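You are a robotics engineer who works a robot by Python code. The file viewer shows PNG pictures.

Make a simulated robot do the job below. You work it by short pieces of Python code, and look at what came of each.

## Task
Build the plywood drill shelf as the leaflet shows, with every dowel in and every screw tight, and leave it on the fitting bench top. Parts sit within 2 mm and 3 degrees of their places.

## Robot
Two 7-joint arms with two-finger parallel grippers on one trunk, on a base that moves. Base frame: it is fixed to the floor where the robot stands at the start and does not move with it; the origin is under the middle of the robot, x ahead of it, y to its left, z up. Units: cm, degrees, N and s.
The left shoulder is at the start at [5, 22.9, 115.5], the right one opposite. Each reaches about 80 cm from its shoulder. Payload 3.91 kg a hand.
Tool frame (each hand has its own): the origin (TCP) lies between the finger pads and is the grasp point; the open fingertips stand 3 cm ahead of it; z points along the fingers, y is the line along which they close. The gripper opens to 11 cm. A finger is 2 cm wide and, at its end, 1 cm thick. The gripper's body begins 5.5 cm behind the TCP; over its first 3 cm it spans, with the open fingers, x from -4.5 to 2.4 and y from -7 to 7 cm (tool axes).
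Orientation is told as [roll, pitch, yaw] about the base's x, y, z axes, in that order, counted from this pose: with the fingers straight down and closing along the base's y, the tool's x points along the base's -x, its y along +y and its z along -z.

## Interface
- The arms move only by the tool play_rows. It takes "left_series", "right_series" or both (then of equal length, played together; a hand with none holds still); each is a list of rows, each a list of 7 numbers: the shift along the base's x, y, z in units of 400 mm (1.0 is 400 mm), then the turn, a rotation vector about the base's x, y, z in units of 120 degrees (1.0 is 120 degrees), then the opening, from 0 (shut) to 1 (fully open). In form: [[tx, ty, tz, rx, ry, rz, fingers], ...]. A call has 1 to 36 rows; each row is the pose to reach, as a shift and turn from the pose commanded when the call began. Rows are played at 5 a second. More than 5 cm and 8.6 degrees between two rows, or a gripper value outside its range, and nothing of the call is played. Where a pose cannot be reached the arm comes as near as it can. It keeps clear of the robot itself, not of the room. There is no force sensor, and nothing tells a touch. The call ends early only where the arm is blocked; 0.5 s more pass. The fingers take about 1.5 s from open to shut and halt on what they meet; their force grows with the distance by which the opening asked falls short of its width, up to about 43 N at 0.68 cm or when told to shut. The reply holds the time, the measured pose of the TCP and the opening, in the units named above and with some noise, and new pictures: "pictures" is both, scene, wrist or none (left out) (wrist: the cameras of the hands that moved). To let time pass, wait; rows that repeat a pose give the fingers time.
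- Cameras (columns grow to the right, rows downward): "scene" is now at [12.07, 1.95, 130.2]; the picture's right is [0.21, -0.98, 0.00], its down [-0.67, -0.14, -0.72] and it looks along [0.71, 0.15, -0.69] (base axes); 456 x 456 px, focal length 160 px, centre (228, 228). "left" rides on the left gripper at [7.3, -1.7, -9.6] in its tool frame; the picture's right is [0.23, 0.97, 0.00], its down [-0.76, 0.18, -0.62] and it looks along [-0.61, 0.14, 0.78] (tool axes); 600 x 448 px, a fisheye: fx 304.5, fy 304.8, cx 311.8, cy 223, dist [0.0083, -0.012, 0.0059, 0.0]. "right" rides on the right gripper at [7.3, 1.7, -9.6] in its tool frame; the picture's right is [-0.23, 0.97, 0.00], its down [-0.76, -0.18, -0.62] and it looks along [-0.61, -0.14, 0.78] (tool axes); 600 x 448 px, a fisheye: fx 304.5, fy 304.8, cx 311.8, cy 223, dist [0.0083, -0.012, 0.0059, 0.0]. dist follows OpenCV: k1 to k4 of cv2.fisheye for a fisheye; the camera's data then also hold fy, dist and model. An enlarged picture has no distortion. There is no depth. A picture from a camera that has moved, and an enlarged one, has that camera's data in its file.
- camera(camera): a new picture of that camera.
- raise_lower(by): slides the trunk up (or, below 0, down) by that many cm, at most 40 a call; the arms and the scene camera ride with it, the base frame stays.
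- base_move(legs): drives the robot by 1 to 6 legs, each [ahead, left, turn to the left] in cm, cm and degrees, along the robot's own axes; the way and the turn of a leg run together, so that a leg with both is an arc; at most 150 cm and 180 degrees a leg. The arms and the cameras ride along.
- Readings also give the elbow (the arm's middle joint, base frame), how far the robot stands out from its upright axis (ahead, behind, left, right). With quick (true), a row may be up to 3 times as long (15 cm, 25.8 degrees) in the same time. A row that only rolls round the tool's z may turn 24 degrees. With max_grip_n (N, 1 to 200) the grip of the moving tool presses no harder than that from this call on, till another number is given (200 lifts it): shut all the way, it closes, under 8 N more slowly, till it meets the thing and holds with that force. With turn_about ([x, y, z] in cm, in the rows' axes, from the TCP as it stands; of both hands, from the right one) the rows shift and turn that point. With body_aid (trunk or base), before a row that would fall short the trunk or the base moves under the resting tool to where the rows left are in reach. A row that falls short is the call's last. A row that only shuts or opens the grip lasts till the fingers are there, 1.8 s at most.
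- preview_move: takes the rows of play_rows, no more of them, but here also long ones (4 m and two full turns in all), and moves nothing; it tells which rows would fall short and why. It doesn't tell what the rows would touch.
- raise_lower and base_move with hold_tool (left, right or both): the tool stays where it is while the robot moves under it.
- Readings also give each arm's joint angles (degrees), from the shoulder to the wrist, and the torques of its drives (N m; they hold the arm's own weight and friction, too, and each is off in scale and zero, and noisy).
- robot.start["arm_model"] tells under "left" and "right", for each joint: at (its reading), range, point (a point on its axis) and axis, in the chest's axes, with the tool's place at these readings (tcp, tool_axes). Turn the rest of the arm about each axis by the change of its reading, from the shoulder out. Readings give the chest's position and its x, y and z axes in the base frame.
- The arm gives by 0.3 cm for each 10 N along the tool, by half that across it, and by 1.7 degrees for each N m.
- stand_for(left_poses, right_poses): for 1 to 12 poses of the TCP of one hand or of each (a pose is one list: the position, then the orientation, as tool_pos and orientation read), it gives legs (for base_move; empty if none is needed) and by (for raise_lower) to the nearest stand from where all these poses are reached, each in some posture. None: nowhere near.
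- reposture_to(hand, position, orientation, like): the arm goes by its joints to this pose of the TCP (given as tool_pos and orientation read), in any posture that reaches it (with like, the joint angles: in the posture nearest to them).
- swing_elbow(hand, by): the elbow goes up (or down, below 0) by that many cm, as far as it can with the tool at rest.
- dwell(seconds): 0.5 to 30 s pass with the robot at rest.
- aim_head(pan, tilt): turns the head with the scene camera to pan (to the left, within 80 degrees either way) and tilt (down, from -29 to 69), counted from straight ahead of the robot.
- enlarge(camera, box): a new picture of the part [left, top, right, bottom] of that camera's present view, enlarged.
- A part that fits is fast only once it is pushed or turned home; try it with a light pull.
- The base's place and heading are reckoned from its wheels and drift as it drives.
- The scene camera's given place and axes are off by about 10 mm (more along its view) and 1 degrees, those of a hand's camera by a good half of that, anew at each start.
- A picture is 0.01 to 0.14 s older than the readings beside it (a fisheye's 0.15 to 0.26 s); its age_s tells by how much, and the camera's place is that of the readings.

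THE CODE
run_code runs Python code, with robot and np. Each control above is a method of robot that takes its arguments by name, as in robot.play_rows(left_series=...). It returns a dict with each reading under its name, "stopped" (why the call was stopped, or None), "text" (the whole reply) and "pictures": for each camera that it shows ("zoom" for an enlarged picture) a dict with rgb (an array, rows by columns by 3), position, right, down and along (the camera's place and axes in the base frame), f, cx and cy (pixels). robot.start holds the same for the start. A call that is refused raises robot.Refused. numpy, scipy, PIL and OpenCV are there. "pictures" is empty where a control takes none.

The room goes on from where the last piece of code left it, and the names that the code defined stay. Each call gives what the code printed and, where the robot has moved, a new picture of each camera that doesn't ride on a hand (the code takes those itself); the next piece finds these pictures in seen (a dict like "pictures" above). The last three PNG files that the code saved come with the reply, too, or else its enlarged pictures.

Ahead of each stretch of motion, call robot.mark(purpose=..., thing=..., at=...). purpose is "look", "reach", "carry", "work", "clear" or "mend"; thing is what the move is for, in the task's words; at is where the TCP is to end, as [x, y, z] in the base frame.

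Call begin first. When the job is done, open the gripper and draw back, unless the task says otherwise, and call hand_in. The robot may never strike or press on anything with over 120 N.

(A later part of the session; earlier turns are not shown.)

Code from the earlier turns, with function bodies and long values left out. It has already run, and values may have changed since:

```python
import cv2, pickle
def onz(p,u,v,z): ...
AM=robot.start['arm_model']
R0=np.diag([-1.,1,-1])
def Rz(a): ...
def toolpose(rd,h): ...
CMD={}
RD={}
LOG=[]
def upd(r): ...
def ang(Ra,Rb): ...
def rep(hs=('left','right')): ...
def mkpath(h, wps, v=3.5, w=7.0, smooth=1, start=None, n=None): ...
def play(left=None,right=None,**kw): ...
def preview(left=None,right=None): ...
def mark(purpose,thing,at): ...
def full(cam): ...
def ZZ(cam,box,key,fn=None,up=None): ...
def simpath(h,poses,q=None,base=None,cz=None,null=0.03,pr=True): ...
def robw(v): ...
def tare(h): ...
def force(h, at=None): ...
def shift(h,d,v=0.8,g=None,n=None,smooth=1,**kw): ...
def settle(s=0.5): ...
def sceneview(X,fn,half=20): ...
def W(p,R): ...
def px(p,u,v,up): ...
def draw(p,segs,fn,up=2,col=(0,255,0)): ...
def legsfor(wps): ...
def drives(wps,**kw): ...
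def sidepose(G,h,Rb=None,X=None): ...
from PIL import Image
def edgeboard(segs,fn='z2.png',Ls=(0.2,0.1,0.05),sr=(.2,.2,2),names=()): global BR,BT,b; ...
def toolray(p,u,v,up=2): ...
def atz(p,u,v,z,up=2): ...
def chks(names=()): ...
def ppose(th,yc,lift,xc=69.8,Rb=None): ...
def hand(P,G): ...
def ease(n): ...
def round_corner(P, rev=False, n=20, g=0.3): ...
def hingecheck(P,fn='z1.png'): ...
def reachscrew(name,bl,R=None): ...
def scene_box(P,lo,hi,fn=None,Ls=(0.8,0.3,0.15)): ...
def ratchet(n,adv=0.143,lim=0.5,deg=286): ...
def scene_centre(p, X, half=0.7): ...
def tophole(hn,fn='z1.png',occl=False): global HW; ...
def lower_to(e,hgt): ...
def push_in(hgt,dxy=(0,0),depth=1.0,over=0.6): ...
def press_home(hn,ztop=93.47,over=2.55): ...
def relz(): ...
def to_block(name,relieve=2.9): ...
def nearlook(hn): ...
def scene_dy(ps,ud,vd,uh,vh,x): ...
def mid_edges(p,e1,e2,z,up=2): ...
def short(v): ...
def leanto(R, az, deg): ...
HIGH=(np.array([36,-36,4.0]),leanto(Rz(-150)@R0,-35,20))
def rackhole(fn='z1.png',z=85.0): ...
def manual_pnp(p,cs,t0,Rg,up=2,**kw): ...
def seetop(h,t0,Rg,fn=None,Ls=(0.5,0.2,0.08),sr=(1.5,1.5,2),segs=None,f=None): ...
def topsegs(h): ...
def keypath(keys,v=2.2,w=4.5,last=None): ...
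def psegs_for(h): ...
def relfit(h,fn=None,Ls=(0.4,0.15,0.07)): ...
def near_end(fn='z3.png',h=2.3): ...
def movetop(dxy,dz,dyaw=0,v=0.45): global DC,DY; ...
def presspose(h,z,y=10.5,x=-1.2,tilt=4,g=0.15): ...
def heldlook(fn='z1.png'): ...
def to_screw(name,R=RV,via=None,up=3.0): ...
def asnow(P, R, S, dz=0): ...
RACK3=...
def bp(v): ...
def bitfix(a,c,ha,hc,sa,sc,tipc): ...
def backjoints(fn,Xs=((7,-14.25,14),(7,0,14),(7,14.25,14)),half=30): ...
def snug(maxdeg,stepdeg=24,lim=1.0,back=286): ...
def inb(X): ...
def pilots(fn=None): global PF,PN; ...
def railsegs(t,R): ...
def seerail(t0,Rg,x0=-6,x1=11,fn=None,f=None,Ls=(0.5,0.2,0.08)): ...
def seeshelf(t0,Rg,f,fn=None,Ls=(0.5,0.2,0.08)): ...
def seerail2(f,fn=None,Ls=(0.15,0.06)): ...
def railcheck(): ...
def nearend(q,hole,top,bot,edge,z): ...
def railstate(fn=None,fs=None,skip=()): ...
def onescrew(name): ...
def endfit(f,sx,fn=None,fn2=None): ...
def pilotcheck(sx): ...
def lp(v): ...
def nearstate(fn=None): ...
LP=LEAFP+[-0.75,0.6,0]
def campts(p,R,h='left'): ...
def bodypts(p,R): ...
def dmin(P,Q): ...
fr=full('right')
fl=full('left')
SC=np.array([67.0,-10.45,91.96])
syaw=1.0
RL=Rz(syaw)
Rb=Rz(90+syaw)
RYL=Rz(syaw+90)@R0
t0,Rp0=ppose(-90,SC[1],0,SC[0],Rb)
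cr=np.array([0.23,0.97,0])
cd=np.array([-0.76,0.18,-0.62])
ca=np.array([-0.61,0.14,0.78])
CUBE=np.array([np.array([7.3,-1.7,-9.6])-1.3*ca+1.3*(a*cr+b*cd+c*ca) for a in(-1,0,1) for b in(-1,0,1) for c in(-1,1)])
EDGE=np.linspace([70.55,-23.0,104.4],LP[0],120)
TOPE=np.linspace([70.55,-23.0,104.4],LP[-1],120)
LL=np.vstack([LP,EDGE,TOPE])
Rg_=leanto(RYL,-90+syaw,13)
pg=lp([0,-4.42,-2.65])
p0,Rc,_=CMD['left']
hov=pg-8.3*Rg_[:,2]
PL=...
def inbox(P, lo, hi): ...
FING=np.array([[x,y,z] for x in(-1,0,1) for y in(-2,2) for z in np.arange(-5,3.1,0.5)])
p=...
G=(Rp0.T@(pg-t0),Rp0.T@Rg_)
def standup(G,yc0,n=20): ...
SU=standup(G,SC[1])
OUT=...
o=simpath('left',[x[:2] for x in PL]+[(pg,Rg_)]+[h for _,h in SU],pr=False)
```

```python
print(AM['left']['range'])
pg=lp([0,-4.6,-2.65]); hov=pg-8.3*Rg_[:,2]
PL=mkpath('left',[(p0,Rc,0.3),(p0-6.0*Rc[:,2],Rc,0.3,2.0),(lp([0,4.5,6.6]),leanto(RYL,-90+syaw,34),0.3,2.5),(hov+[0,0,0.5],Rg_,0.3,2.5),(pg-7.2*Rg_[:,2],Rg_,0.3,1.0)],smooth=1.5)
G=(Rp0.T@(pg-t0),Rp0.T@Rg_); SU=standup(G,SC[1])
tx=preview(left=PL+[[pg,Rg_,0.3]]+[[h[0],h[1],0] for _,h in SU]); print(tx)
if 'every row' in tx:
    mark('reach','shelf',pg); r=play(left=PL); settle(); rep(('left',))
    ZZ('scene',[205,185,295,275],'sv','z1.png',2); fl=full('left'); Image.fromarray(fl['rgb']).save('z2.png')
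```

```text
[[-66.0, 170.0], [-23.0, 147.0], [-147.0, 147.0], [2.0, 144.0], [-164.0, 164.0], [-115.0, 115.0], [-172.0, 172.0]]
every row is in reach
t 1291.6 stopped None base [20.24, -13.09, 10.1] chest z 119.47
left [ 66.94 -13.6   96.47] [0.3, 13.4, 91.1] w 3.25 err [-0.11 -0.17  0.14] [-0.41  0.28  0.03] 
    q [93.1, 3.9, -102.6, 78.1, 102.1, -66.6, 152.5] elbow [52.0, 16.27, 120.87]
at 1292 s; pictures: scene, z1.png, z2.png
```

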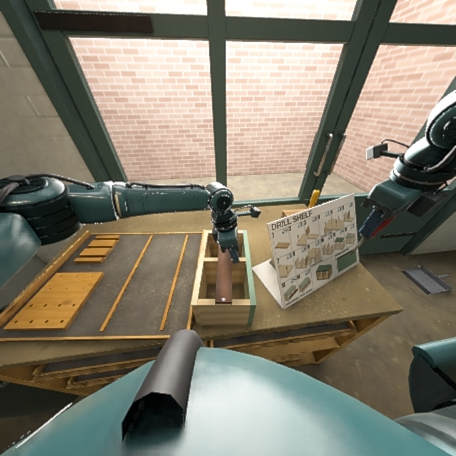

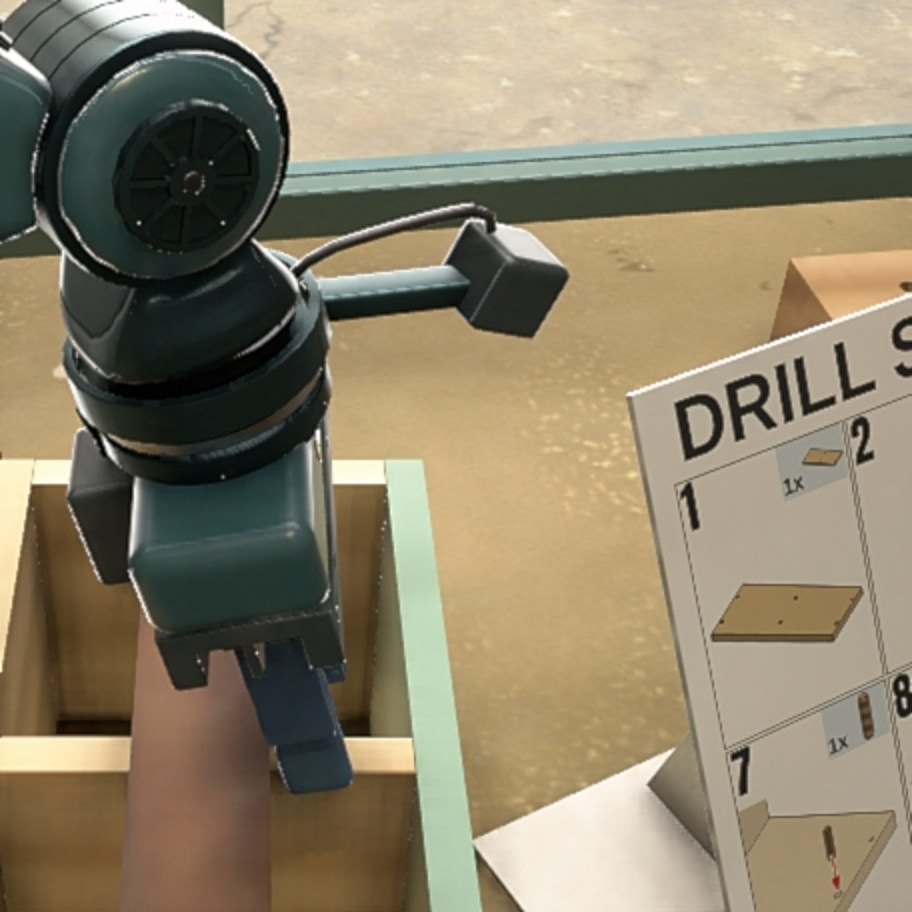

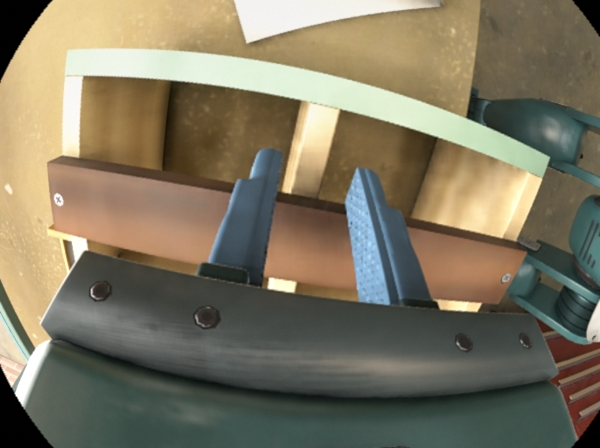

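```python
p=ZZ('scene',[205,185,295,275],'sv')
pm,Rm=toolpose(RD,'left')
segs=[(pm+Rm@c,pg+Rg_@c) for c in CUBE[[0,1,4,5,12,13,16,17]]]
draw(p,segs,'z1.png')
t_,R_=seeshelf(SC,RL,fl); print('divider in tool y',(Rm.T@(t_+R_@[0,-4.6,0]-pm)).round(2))
```

```text
shelf [ 67.2  -10.48  92.17] [0.217 2.373 0.73 ] inl 0.77 [(9, -0.015), (3, -0.013), (17, 0.003), (9, -0.001), (32, 0.001), (27, 0.006), (5, -0.012), (6, 0.05)]
divider in tool y [ 0.45 -0.31  4.54]
at 1292 s; pictures: z1.png
```

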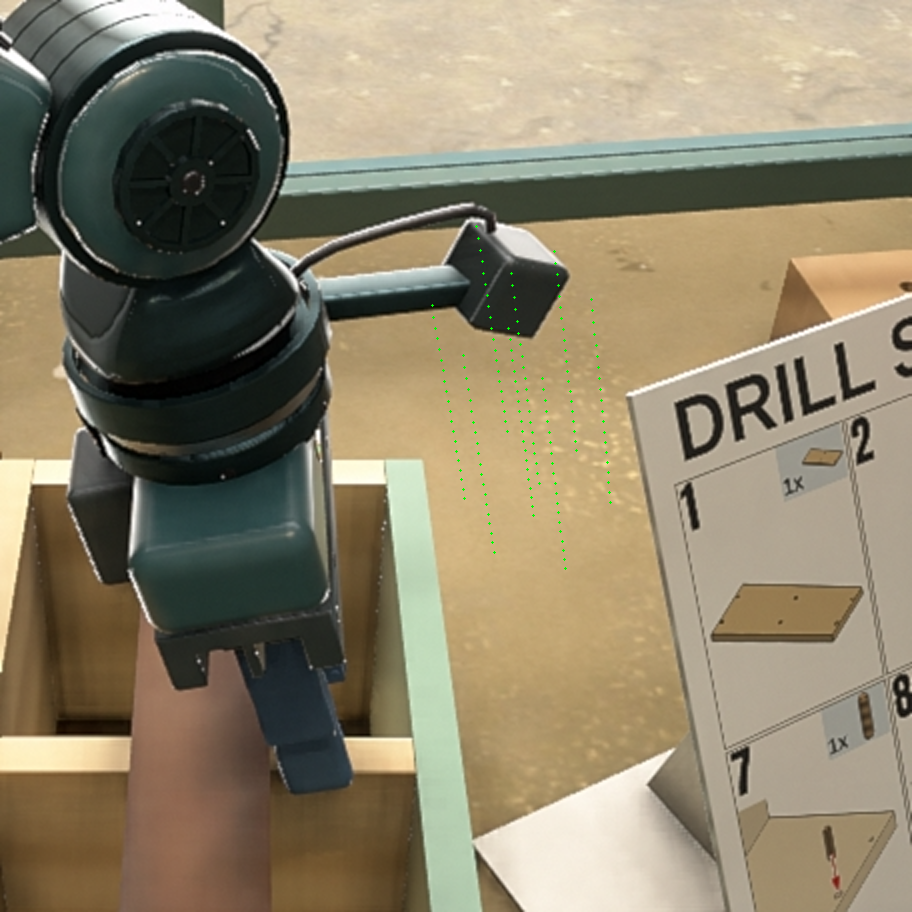

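```python
pg=pg+[0.07,0,0]; tare('left')
r=play(left=mkpath('left',[(pg-1.2*Rg_[:,2],Rg_,0.3,2.0),(pg,Rg_,0.3,0.7)],smooth=1.5)); print(force('left').round(1))
if not r['stopped']:
    r=play(left=[[pg,Rg_,0]]); rep(('left',)); print(force('left').round(1))
ZZ('scene',[195,205,285,295],'sv','z1.png',2); fl=full('left'); Image.fromarray(fl['rgb']).save('z2.png')
```

```text
[ 0.3 -1.7 -1. ]
t 1294.2 stopped None base [20.24, -13.09, 10.1] chest z 119.47
left [ 67.06 -15.31  89.37] [0.0, 13.3, 91.0] w 1.49 err [-0.09 -0.26  0.06] [-0.3  -0.01  0.  ] 
    q [86.4, -0.7, -107.5, 72.0, 98.6, -60.5, 151.3] elbow [52.27, 13.69, 117.17]
[-1.6 -1.2 -1. ]
at 1294 s; pictures: scene, z1.png, z2.png
```

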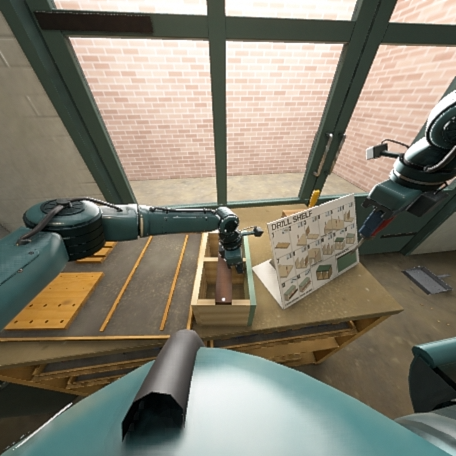

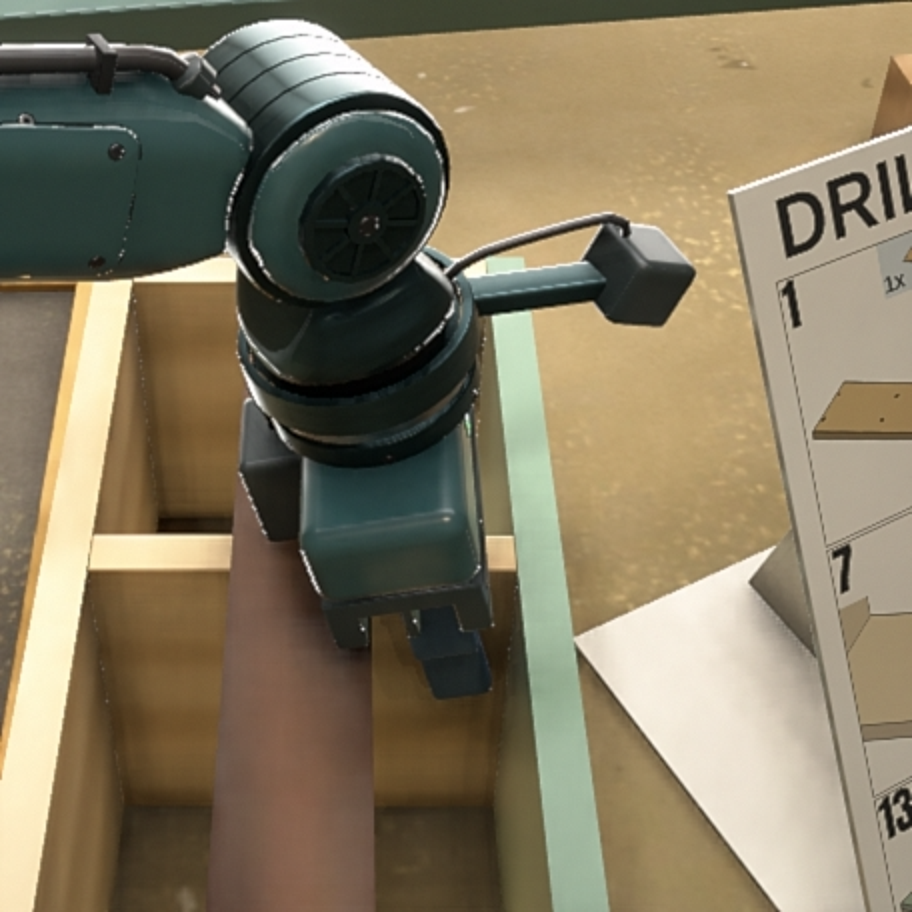

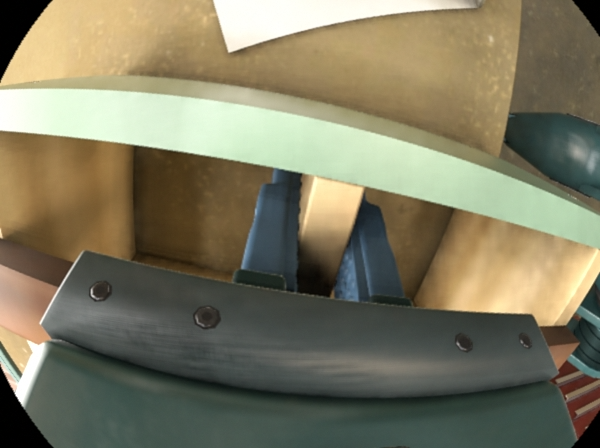

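```python
pm,Rm=toolpose(RD,'left'); pG=np.array([pg[0],pg[1]-0.12,pg[2]])
G=(Rp0.T@(pG-t0),Rp0.T@Rg_)
def standup(G,yc0,n=22):
    out=[]
    for s in ease(n):
        th=-90+90*s; a=th+90
        lift=np.interp(a,[0,4,25,40,78,90],[0,0.5,0.6,0.9,0.9,0.7]); yc=np.interp(a,[0,30,90],[yc0,-11.2,-11.2])
        P=ppose(th,yc,lift,SC[0],Rb); out.append((P,hand(P,G)))
    return out
SU=standup(G,SC[1]); rows=[[h[0],h[1],0] for _,h in SU]
print(max(ang(a[1],b[1]) for a,b in zip(rows,rows[1:])), preview(left=rows))
mark('carry','shelf',rows[-1][0]-[0,0,0.7]); r=play(left=rows); rep(('left',))
ZZ('scene',[130,210,290,350],'sv','z1.png',2); fl=full('left'); Image.fromarray(fl['rgb']).save('z2.png')
```

```text
5.105184072126227 every row is in reach
t 1299.0 stopped None base [20.24, -13.09, 10.1] chest z 119.06
left [66.89 -6.94 91.75] [180.0, 78.1, -88.6] w 1.49 err [-0.1  -0.08 -0.14] [1.1  0.02 0.4 ] 
    q [35.0, 14.8, -46.6, 60.2, 141.0, -72.3, 74.6] elbow [38.45, 20.49, 95.1]
at 1299 s; pictures: scene, z1.png, z2.png
```

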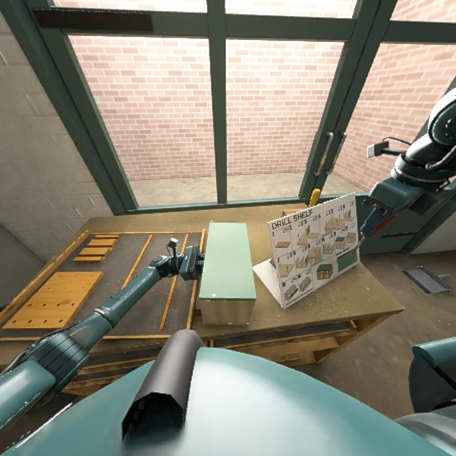

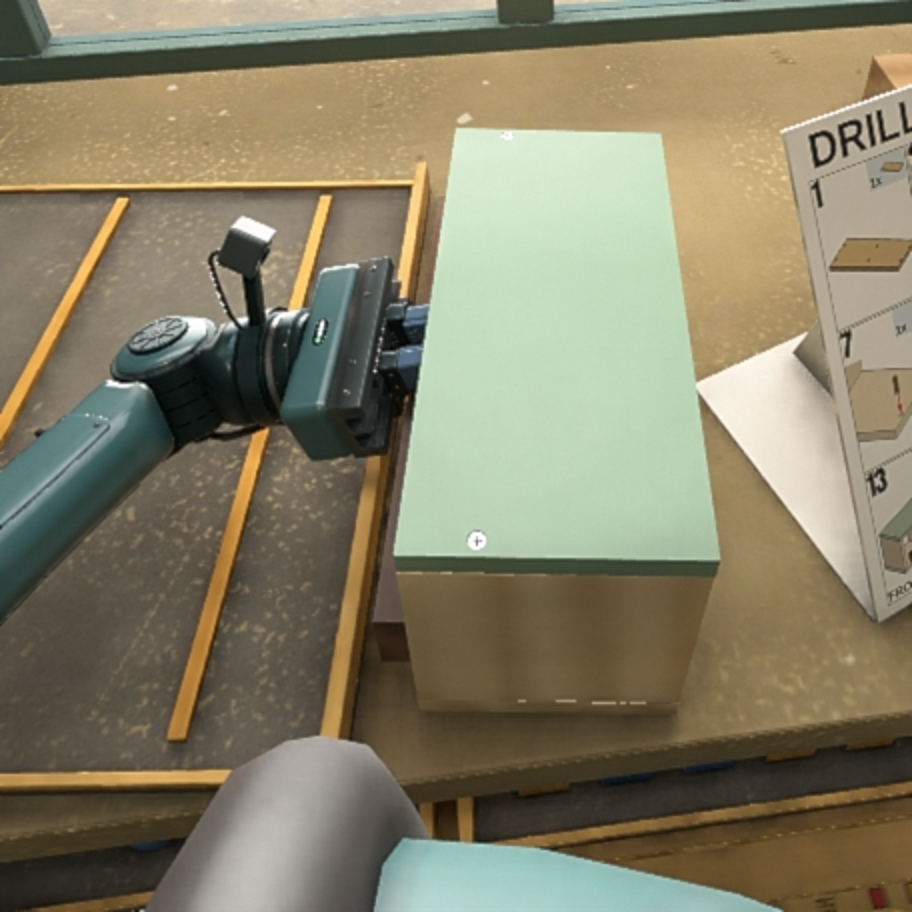

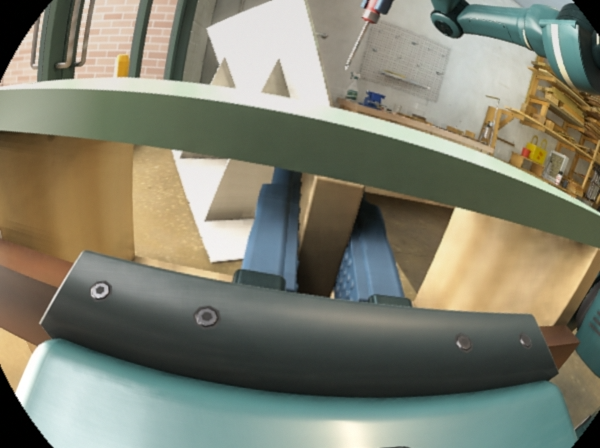

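```python
tare('left'); r=shift('left',[0,0,-0.8],v=0.3); rep(('left',)); print(force('left').round(1))
ZZ('scene',[180,280,270,350],'sv','z1.png',2)
```

```text
t 1300.4 stopped None base [20.24, -13.09, 10.2] chest z 119.07
left [66.91 -6.8  91.55] [-179.7, 76.6, -88.6] w 1.47 err [-0.08  0.06  0.46] [-0.4  -0.08  0.11] 
    q [35.0, 13.6, -46.1, 57.6, 141.9, -74.2, 73.1] elbow [38.52, 19.79, 94.57]
[  2.3  -5.3 -12.2]
at 1300 s; pictures: scene, z1.png
```

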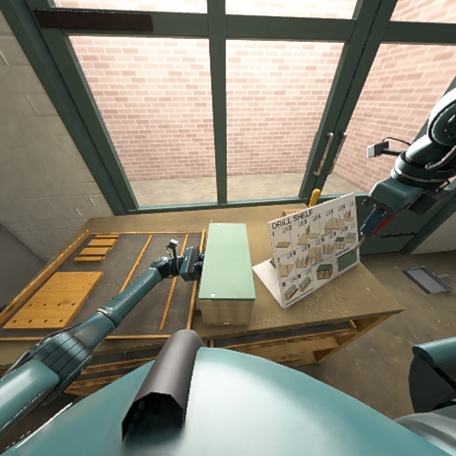

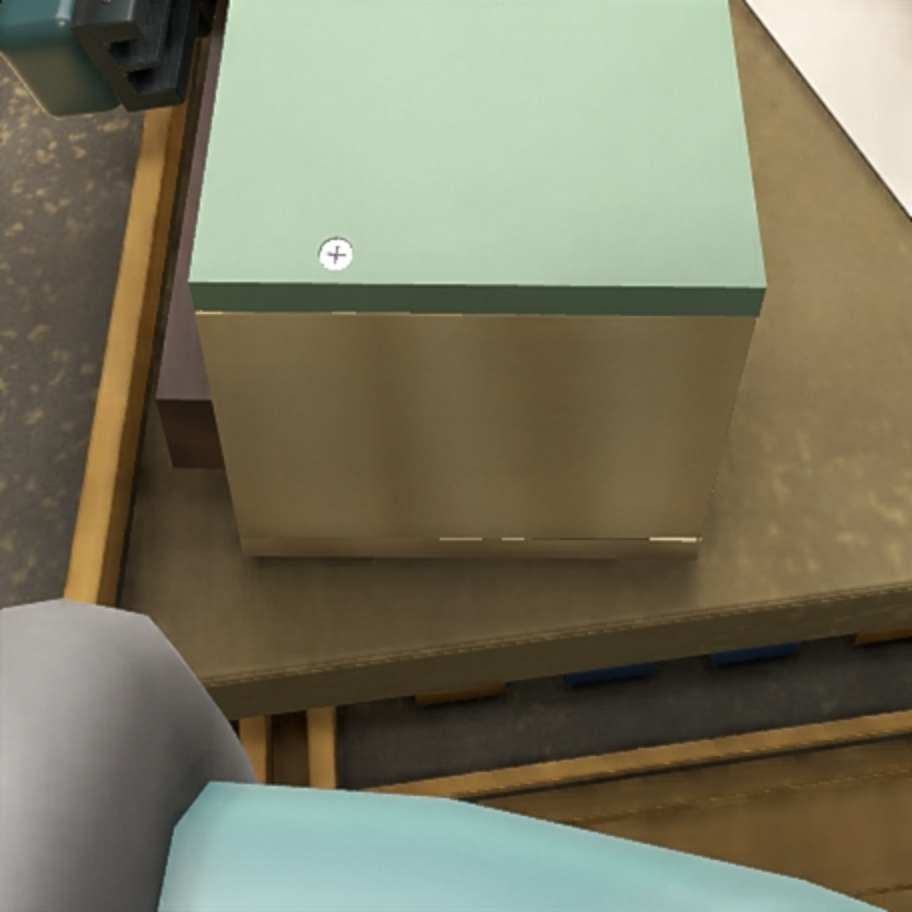

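```python
p0,Rc,_=CMD['left']; pe=robw([42,22,0])+[0,0,105]; Re=leanto(Rz(70)@R0,-110,50)
PL=mkpath('left',[(p0+[0,0,0.3],Rc,0.3),(p0+[-0.1,7.5,0.4],Rc,0.3,2.0),(p0+[-1.5,13,4.5],None,0.4),(pe,Re,0.5)],v=3.5,smooth=1.5)
ph_,Rh_=W(*HIGH); PR=mkpath('right',[(ph_,Rh_,0)],n=len(PL))
for p,R,g in PL: print(p.round(1),R[:,2].round(2),round(g,2),'wrist z %.1f'%(p-19*R[:,2])[2])
tx=preview(left=PL,right=PR); print(tx)
print(legsfor([(25.7,-46.9,63.6)])[0])
print({k:(np.round(v,2) if not isinstance(v,dict) else 'd') for k,v in RACK3.items()} if isinstance(RACK3,dict) else type(RACK3))
```

```text
[67.  -6.9 91.1] [ 0.02 -0.97  0.22] 0.05 wrist z 86.9
[67.  -6.9 91.3] [ 0.02 -0.97  0.22] 0.18 wrist z 87.0
[67.  -6.3 91.4] [ 0.02 -0.97  0.22] 0.28 wrist z 87.1
[67.  -4.6 91.4] [ 0.02 -0.97  0.22] 0.3 wrist z 87.1
[66.9 -2.7 91.4] [ 0.02 -0.97  0.22] 0.3 wrist z 87.2
[66.9 -0.8 91.5] [ 0.02 -0.97  0.22] 0.3 wrist z 87.2
[66.6  1.4 92.2] [ 0.02 -0.97  0.22] 0.32 wrist z 87.9
[66.  4. 94.] [ 0.02 -0.97  0.22] 0.36 wrist z 89.7
[65.3  6.2 95.7] [ 0.   -0.98  0.19] 0.4 wrist z 92.1
[64.4  7.5 96.9] [-0.03 -0.99  0.1 ] 0.41 wrist z 95.1
[63.5  8.7 98. ] [-0.07 -1.   -0.01] 0.43 wrist z 98.2
[62.5  9.9 99.1] [-0.11 -0.99 -0.12] 0.44 wrist z 101.4
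[ 61.6  11.  100.3] [-0.15 -0.96 -0.23] 0.45 wrist z 104.6
[ 60.7  12.2 101.4] [-0.18 -0.92 -0.34] 0.46 wrist z 107.7
[ 59.8  13.4 102.5] [-0.21 -0.87 -0.44] 0.47 wrist z 110.8
[ 58.8  14.5 103.6] [-0.24 -0.81 -0.53] 0.49 wrist z 113.7
[ 58.   15.6 104.6] [-0.26 -0.75 -0.61] 0.5 wrist z 116.2
[ 57.7  16.  105. ] [-0.26 -0.72 -0.64] 0.5 wrist z 117.2
every row is in reach
[[-16.525581114428842, -31.441299220576447, 53.400000000000006]]
Traceback (most recent call last):
  File "code447", line 7, in <module>
    print({k:(np.round(v,2) if not isinstance(v,dict) else 'd') for k,v in RACK3.items()} if isinstance(RACK3,dict) else type(RACK3))
              ~~~~~~~~^^^^^
ValueError: setting an array element with a sequence. The requested array has an inhomogeneous shape after 2 dimensions. The detected shape was (2, 3) + inhomogeneous part.
at 1300 s; pictures: scene
```

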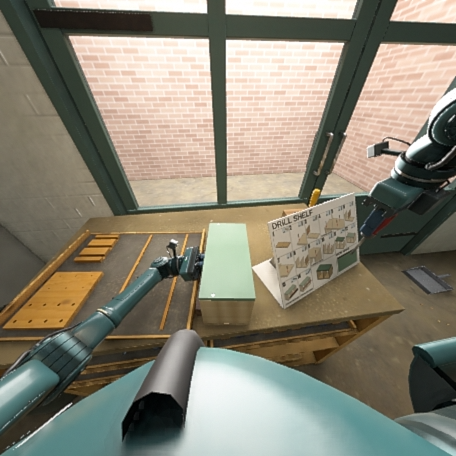

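```python
mark('clear','shelf',pe); r=play(left=PL,right=PR); settle(); rep()
fl=full('left'); Image.fromarray(fl['rgb']).save('z2.png')
ZZ('scene',[170,210,290,340],'sv','z1.png',2)
print(list(RACK3.keys()))
```

```text
t 1304.8 stopped None base [20.24, -13.09, 10.1] chest z 119.11
left [ 57.39  15.83 105.04] [0.0, 50.3, 69.8] w 5.48 err [-0.29 -0.17  0.04] [-0.28  0.1  -0.2 ] 
    q [56.8, 52.7, -45.8, 91.9, 121.9, -101.4, 101.9] elbow [34.68, 37.16, 109.63]
right [ 62.07 -42.09 123.12] [18.4, 8.4, -138.3] w 2.67 err [0.02 0.06 0.05] [-0.05 -0.16  0.14] 
    q [128.7, 73.3, -88.0, 117.7, -81.6, 115.3, 11.9] elbow [42.44, -61.76, 125.92]
['stand', 'grip', 'meas', 'cz', 'above', 'hole']
at 1305 s; pictures: scene, z2.png, z1.png
```

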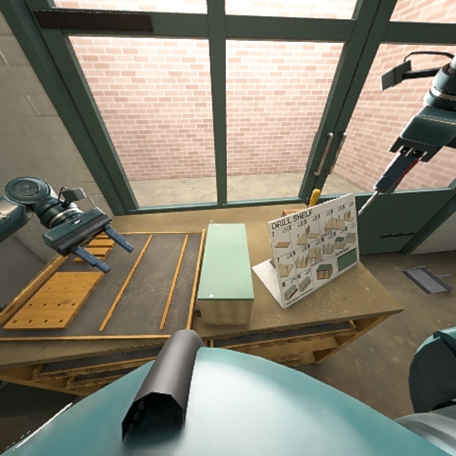

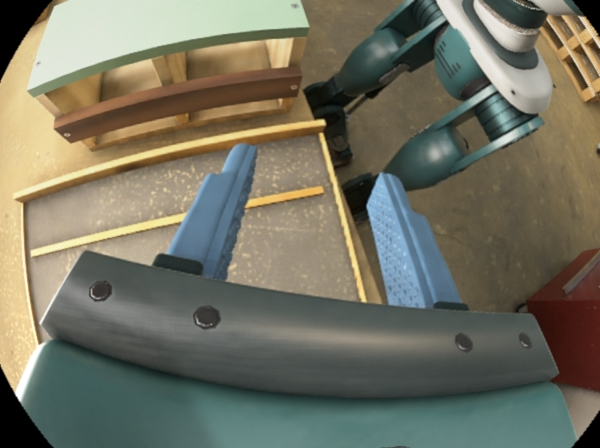

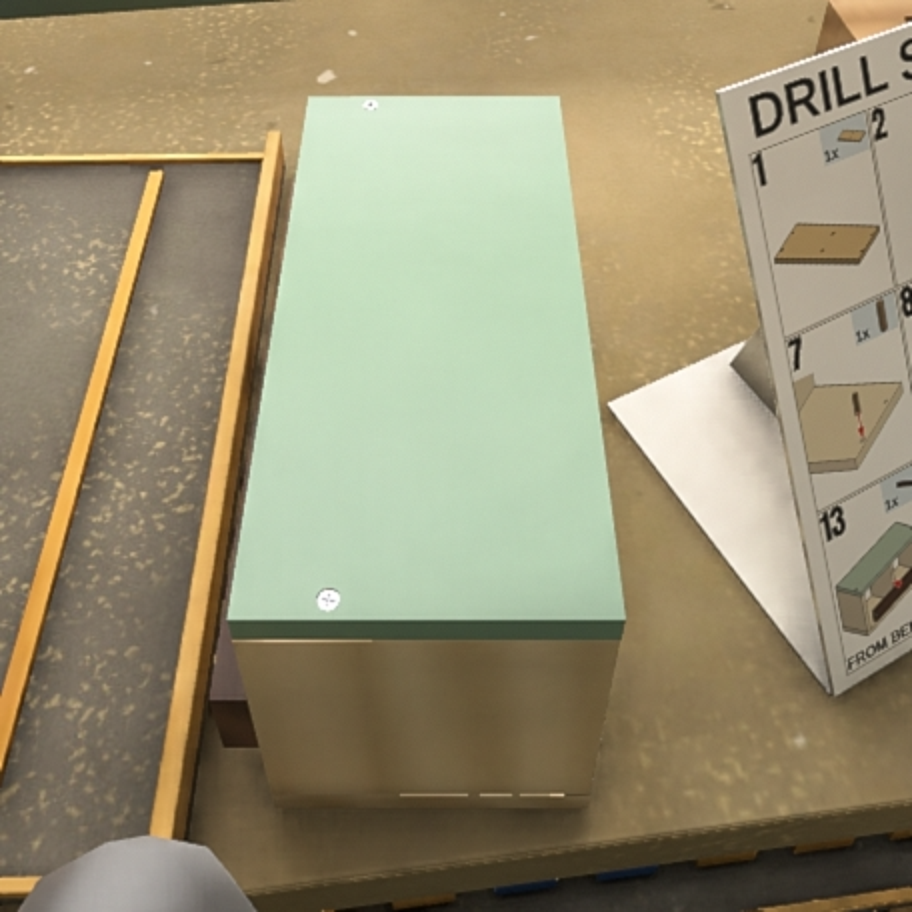

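```python
ZZ('left',[20,0,170,155],'a','z1.png',2); ZZ('left',[180,0,330,130],'b','z2.png',2)
ZZ('scene',[190,285,265,335],'sv','z3.png',2)
print(RACK3['stand'],RACK3['grip'],RACK3['hole'],RACK3['cz'],RACK3['above'][0] if isinstance(RACK3['above'],(list,tuple)) else type(RACK3['above']))
```

```text
[26.22, -47.0, 64.4] [array([105.546, -45.198,  92.22 ]), array([[-0.156,  0.988,  0.   ],
       [ 0.988,  0.156,  0.   ],
       [ 0.   ,  0.   , -1.   ]])] [105.806 -45.266  85.   ] 119.53 <class 'dict'>
at 1305 s; pictures: z1.png, z2.png, z3.png
```

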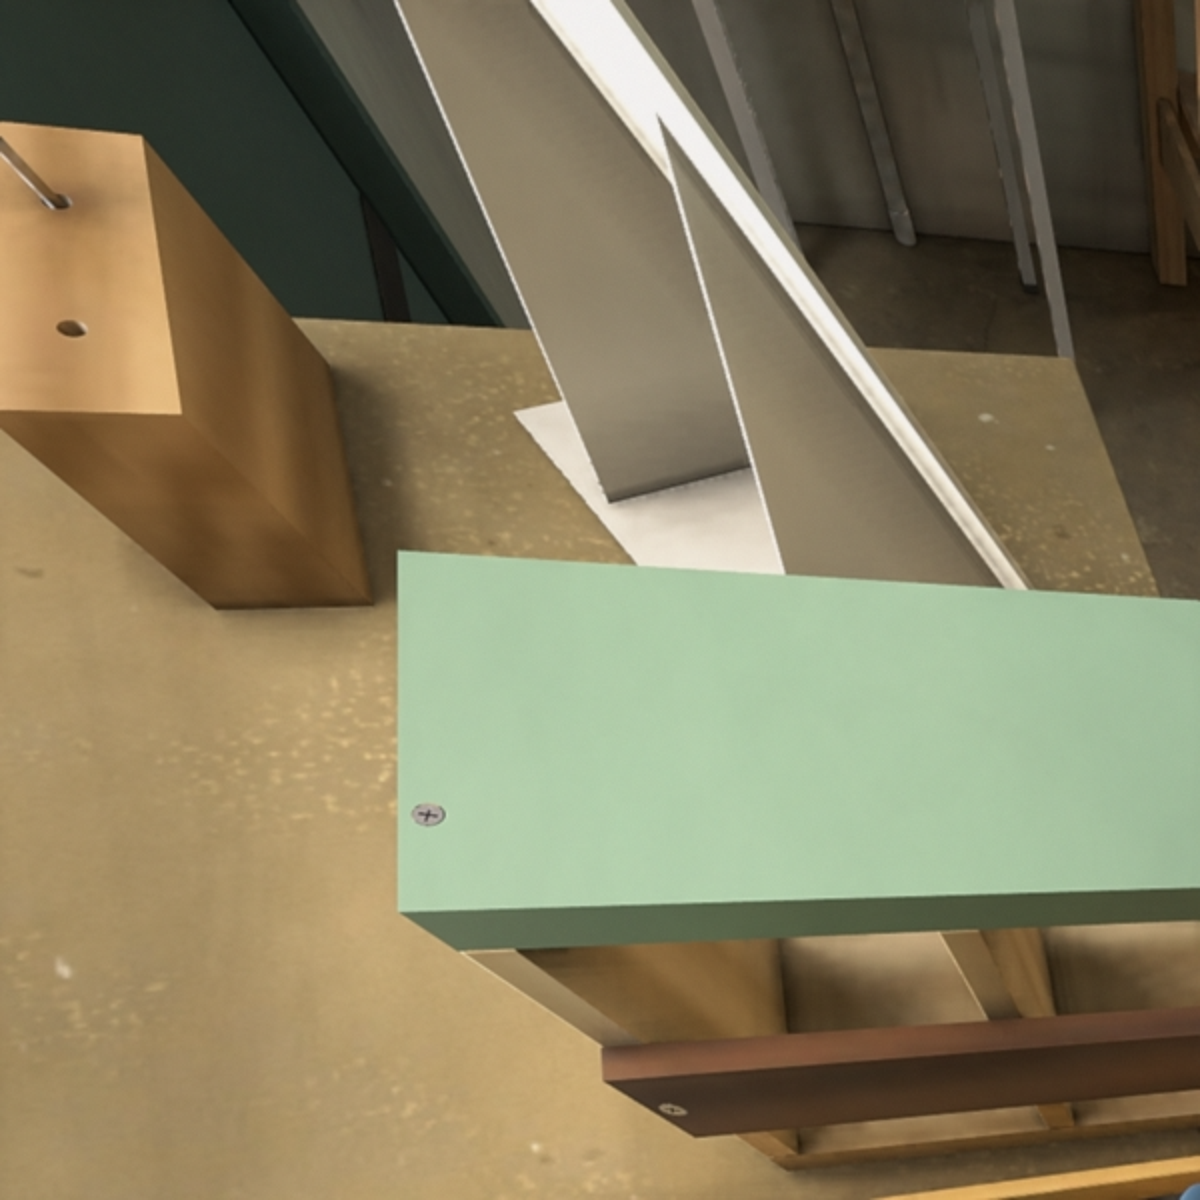

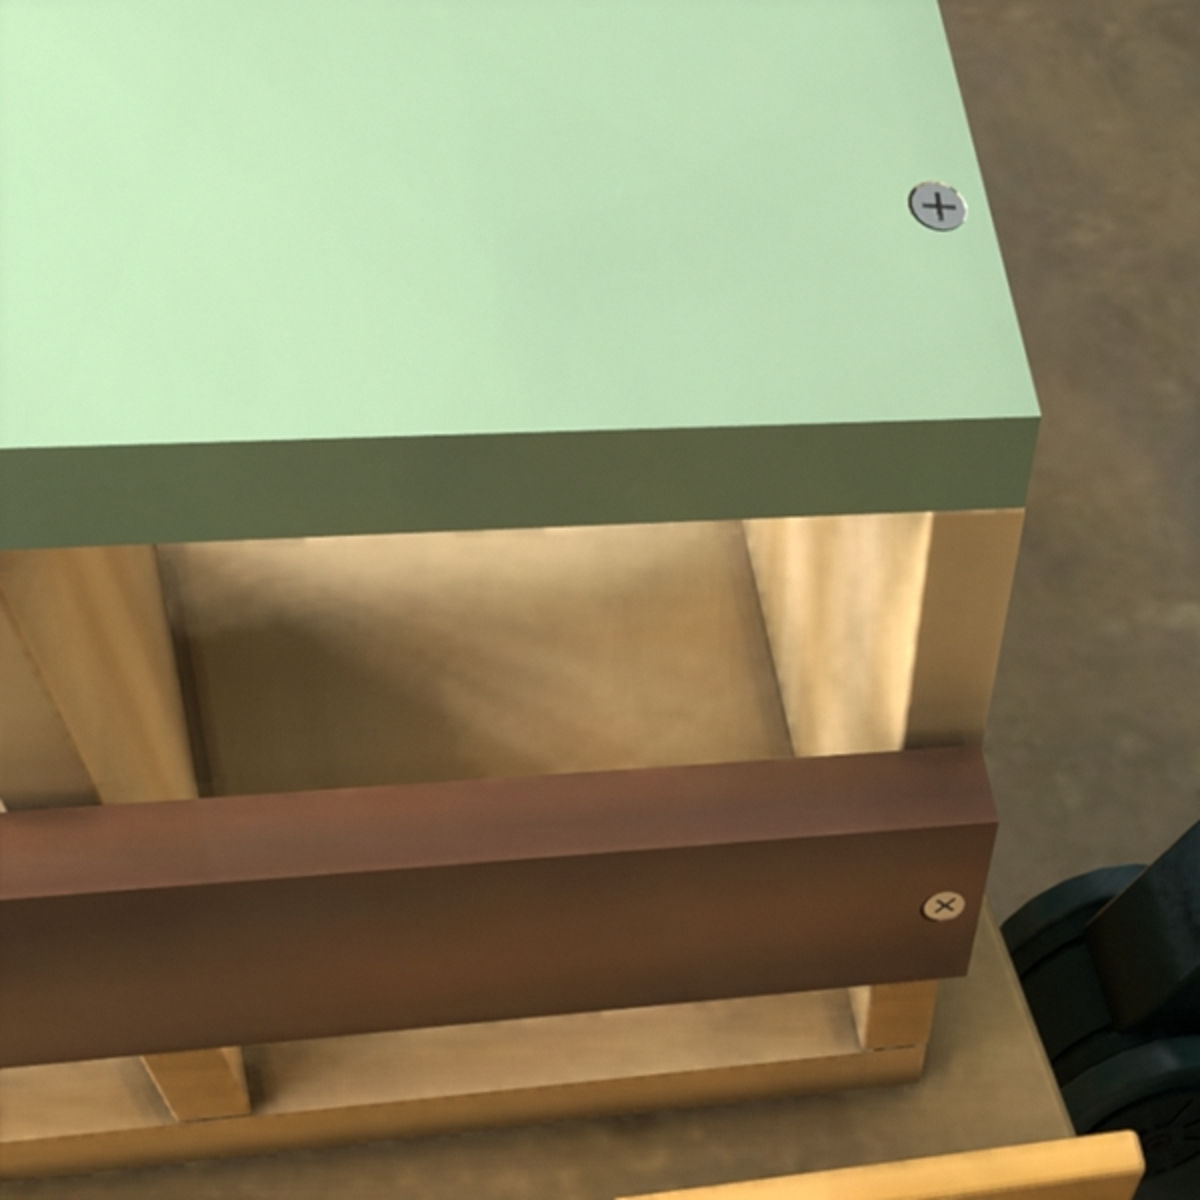

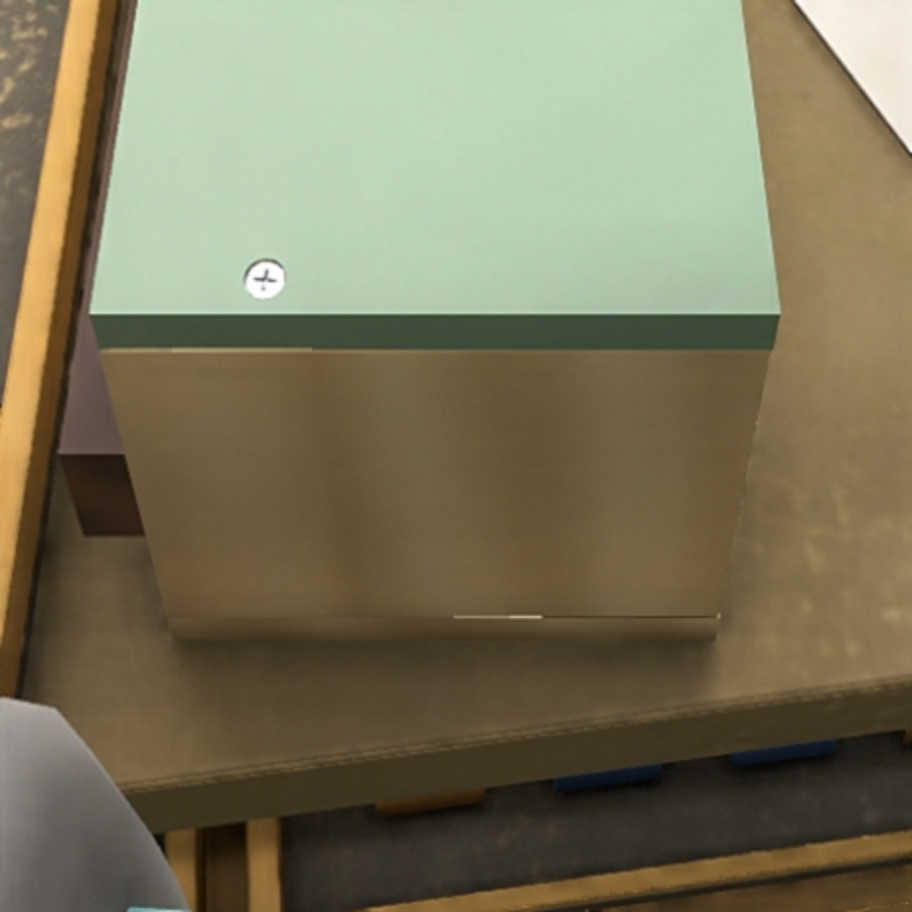

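```python
print(np.round(legsfor([(25.7,-46.9,63.6)])[1][::4],1))
mark('carry','screwdriver',RACK3['grip'][0])
r=drives([(25.7,-46.9,63.6)]); print(r['stopped']); upd(robot.aim_head(pan=-52,tilt=32)); rep()
f=full('scene'); 
sceneview(np.array([105.8,-45.27,88]),'z1.png',half=40); fr=full('right'); Image.fromarray(fr['rgb']).save('z2.png')
```

```text
[[ 19.7 -14.8  12.8]
 [ 18.6 -21.8  23.5]
 [ 18.7 -28.9  34.2]
 [ 20.2 -35.8  44.9]
 [ 22.9 -42.4  55.6]]
stopped in leg 1: the robot was blocked; the commanded pose is now the measured one
t 1311.9 stopped None base [24.4, -44.26, 61.4] chest z 119.18
left [ 25.53   2.81 104.92] [0.0, 50.2, 121.4] w 5.48 err [-0.01  0.04 -0.01] [0. 0. 0.] 
    q [56.8, 52.8, -45.8, 91.8, 122.0, -101.5, 101.8] elbow [-5.64, -2.2, 109.4]
right [ 73.89 -29.73 123.1 ] [18.3, 8.3, -86.9] w 2.67 err [0.02 0.08 0.15] [ 0.01 -0.1  -0.01] 
    q [128.7, 73.4, -88.0, 117.7, -81.6, 115.3, 11.8] elbow [76.92, -57.14, 125.72]
at 1312 s; pictures: scene, z1.png, z2.png
```

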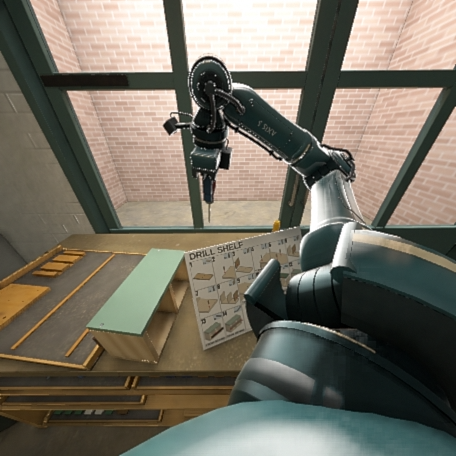

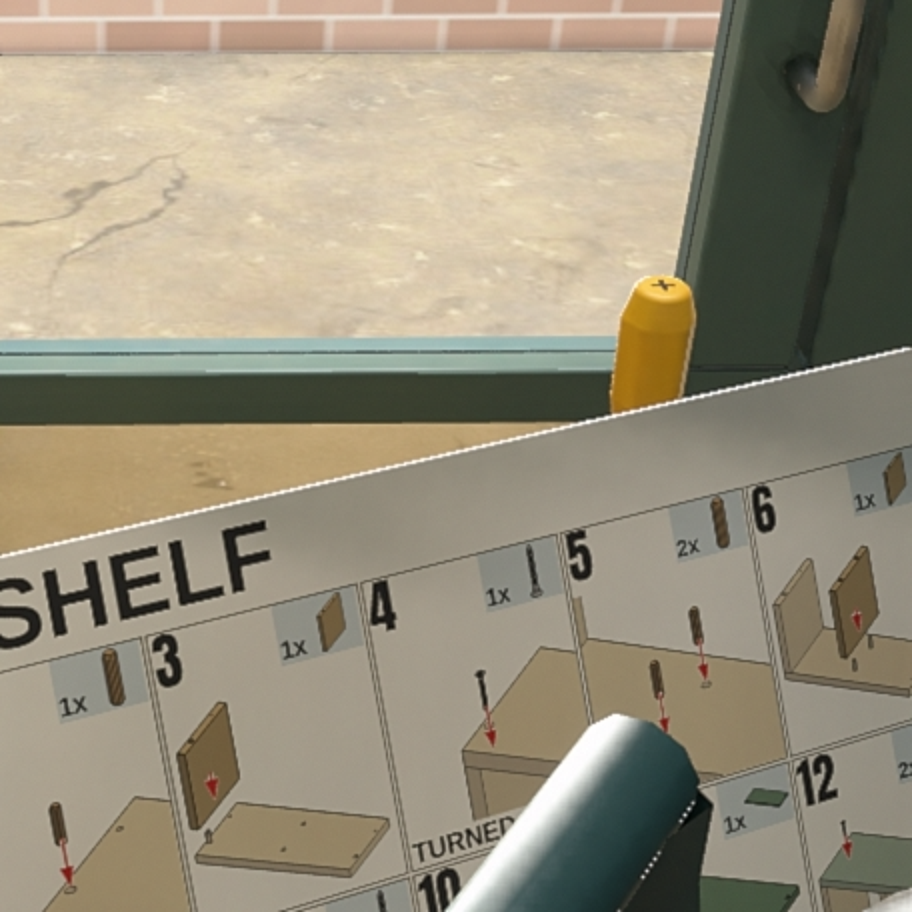

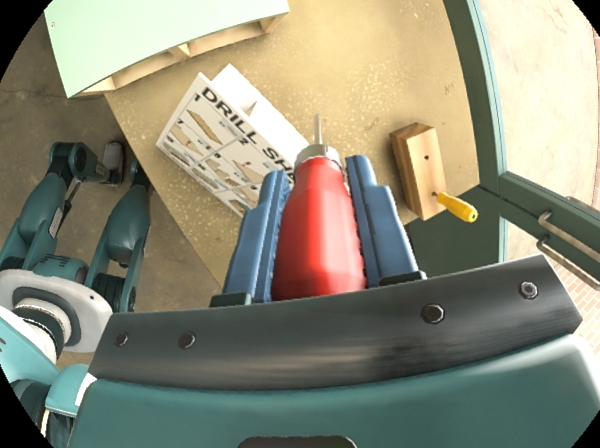

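```python
print(r['text'][:1500])
print('---')
for L in LOG:
    s=L.get('stopped')
    if s and 'leg' in str(s): print(L.get('time'),L.get('robot x, y, heading'),s)
print([ (k,v) for k,v in RD.items() if 'stands' in k or 'out' in k])
print('stands so far')
last=None
for L in LOG:
    b=L.get('robot x, y, heading')
    if b and (last is None or np.linalg.norm(np.array(b)-last)>0.8): print(L.get('time'),b,L.get('chest position')[2]); last=np.array(b)
```

```text
time: 1310.3
left_tool_pos: [25.54, 2.77, 104.93]
left_orientation: [0.0, 50.2, 121.4]
left_width: 5.48
left_joint angles: [56.8, 52.8, -45.8, 91.8, 121.9, -101.5, 101.8]
left_joint torques: [10.79, 3.78, 5.47, 1.55, 0.7, 0.08, -0.09]
left_elbow: [-5.64, -2.2, 109.4]
right_tool_pos: [73.87, -29.81, 122.95]
right_orientation: [18.2, 8.3, -86.9]
right_width: 2.67
right_joint angles: [128.7, 73.4, -88.0, 117.7, -81.6, 115.3, 11.8]
right_joint torques: [6.13, -3.79, 6.95, -0.94, -0.26, -0.18, 0.01]
right_elbow: [76.59, -57.64, 125.79]
trunk travel left (down, up): [-41.1, 9.2]
robot x, y, heading: [24.37, -44.29, 61.4]
stands out: [54.4, 29.5, 53.9, 58.4]
chest position: [24.78, -43.92, 119.18]
chest axes: [[0.4792, 0.8777, -0.0002], [-0.8777, 0.4792, 0.0003], [0.0004, 0.0, 1.0]]
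head pan, tilt: [-8.1, 40.1]
stopped in leg 1: the robot was blocked; the commanded pose is now the measured one
---
6.1 [19.81, 0.18, 9.4] stopped in leg 1: the robot was blocked (the scanner: something stands in the base's way); the commanded pose is now the measured one
458.6 [22.12, -11.12, -3.9] stopped in leg 1: the robot was blocked (the scanner: something stands in the base's way); the commanded pose is now the measured one
747.8 [19.24, 1.87, 8.6] stopped in leg 1: the robot was blocked (the scanner: something stands in the base's way); the commanded pose is now the measured one
851.0 [20.29, -12.81, 10.5] stopped in leg 1: the robot was blocked (the scanner: something stands in the base's way); the commanded pose is now the measured one
1310.3 [24.37, -44.29, 61.4] stopped in leg 1: the robot was blocked; the commanded pose is now the measured one
[('stands out', [54.4, 29.5, 53.9, 58.3]), ("right joints allow a turn about the tool's z of", [160.0, -180.0]), ("left joints allow a turn about the tool's z of", [280.0, -70.0])]
stands so far
0.0 [0.09, -0.05, -0.1] 115.53
6.1 [19.81, 0.18, 9.4] 115.5
47.3 [18.09, 4.52, -20.3] 115.29
109.2 [17.96, 4.72, 56.1] 115.53
183.8 [26.4, -46.3, 62.3] 120.29
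295.8 [4.24, -19.98, 13.3] 120.49
324.3 [18.31, 4.52, -20.6] 115.67
381.4 [19.5, 6.28, -37.0] 115.45
458.6 [22.12, -11.12, -3.9] 119.79
508.7 [22.17, -11.36, 3.9] 119.66
624.4 [22.09, -10.91, -4.3] 119.86
723.4 [26.03, -46.73, 63.7] 119.6
747.8 [19.24, 1.87, 8.6] 119.46
816.6 [22.1, -19.23, 6.3] 119.35
829.7 [26.21, -46.99, 64.4] 119.22
851.0 [20.29, -12.81, 10.5] 119.46
1048.3 [20.18, -12.82, -16.1] 119.53
1114.0 [20.24, -13.09, 10.1] 119.13
1310.3 [24.37, -44.29, 61.4] 119.18
at 1312 s; pictures: none, as the robot has not moved
```

```python
fl=full('left'); Image.fromarray(cv2.resize(fl['rgb'],None,fx=1.6,fy=1.6,interpolation=cv2.INTER_CUBIC)).save('z2.png')
ZZ('right',[0,110,230,340],'a','z1.png',1.5)
ZZ('scene',[0,200,256,456],'sv','z3.png',2)
```

```text
at 1312 s; pictures: z2.png, z1.png, z3.png
```

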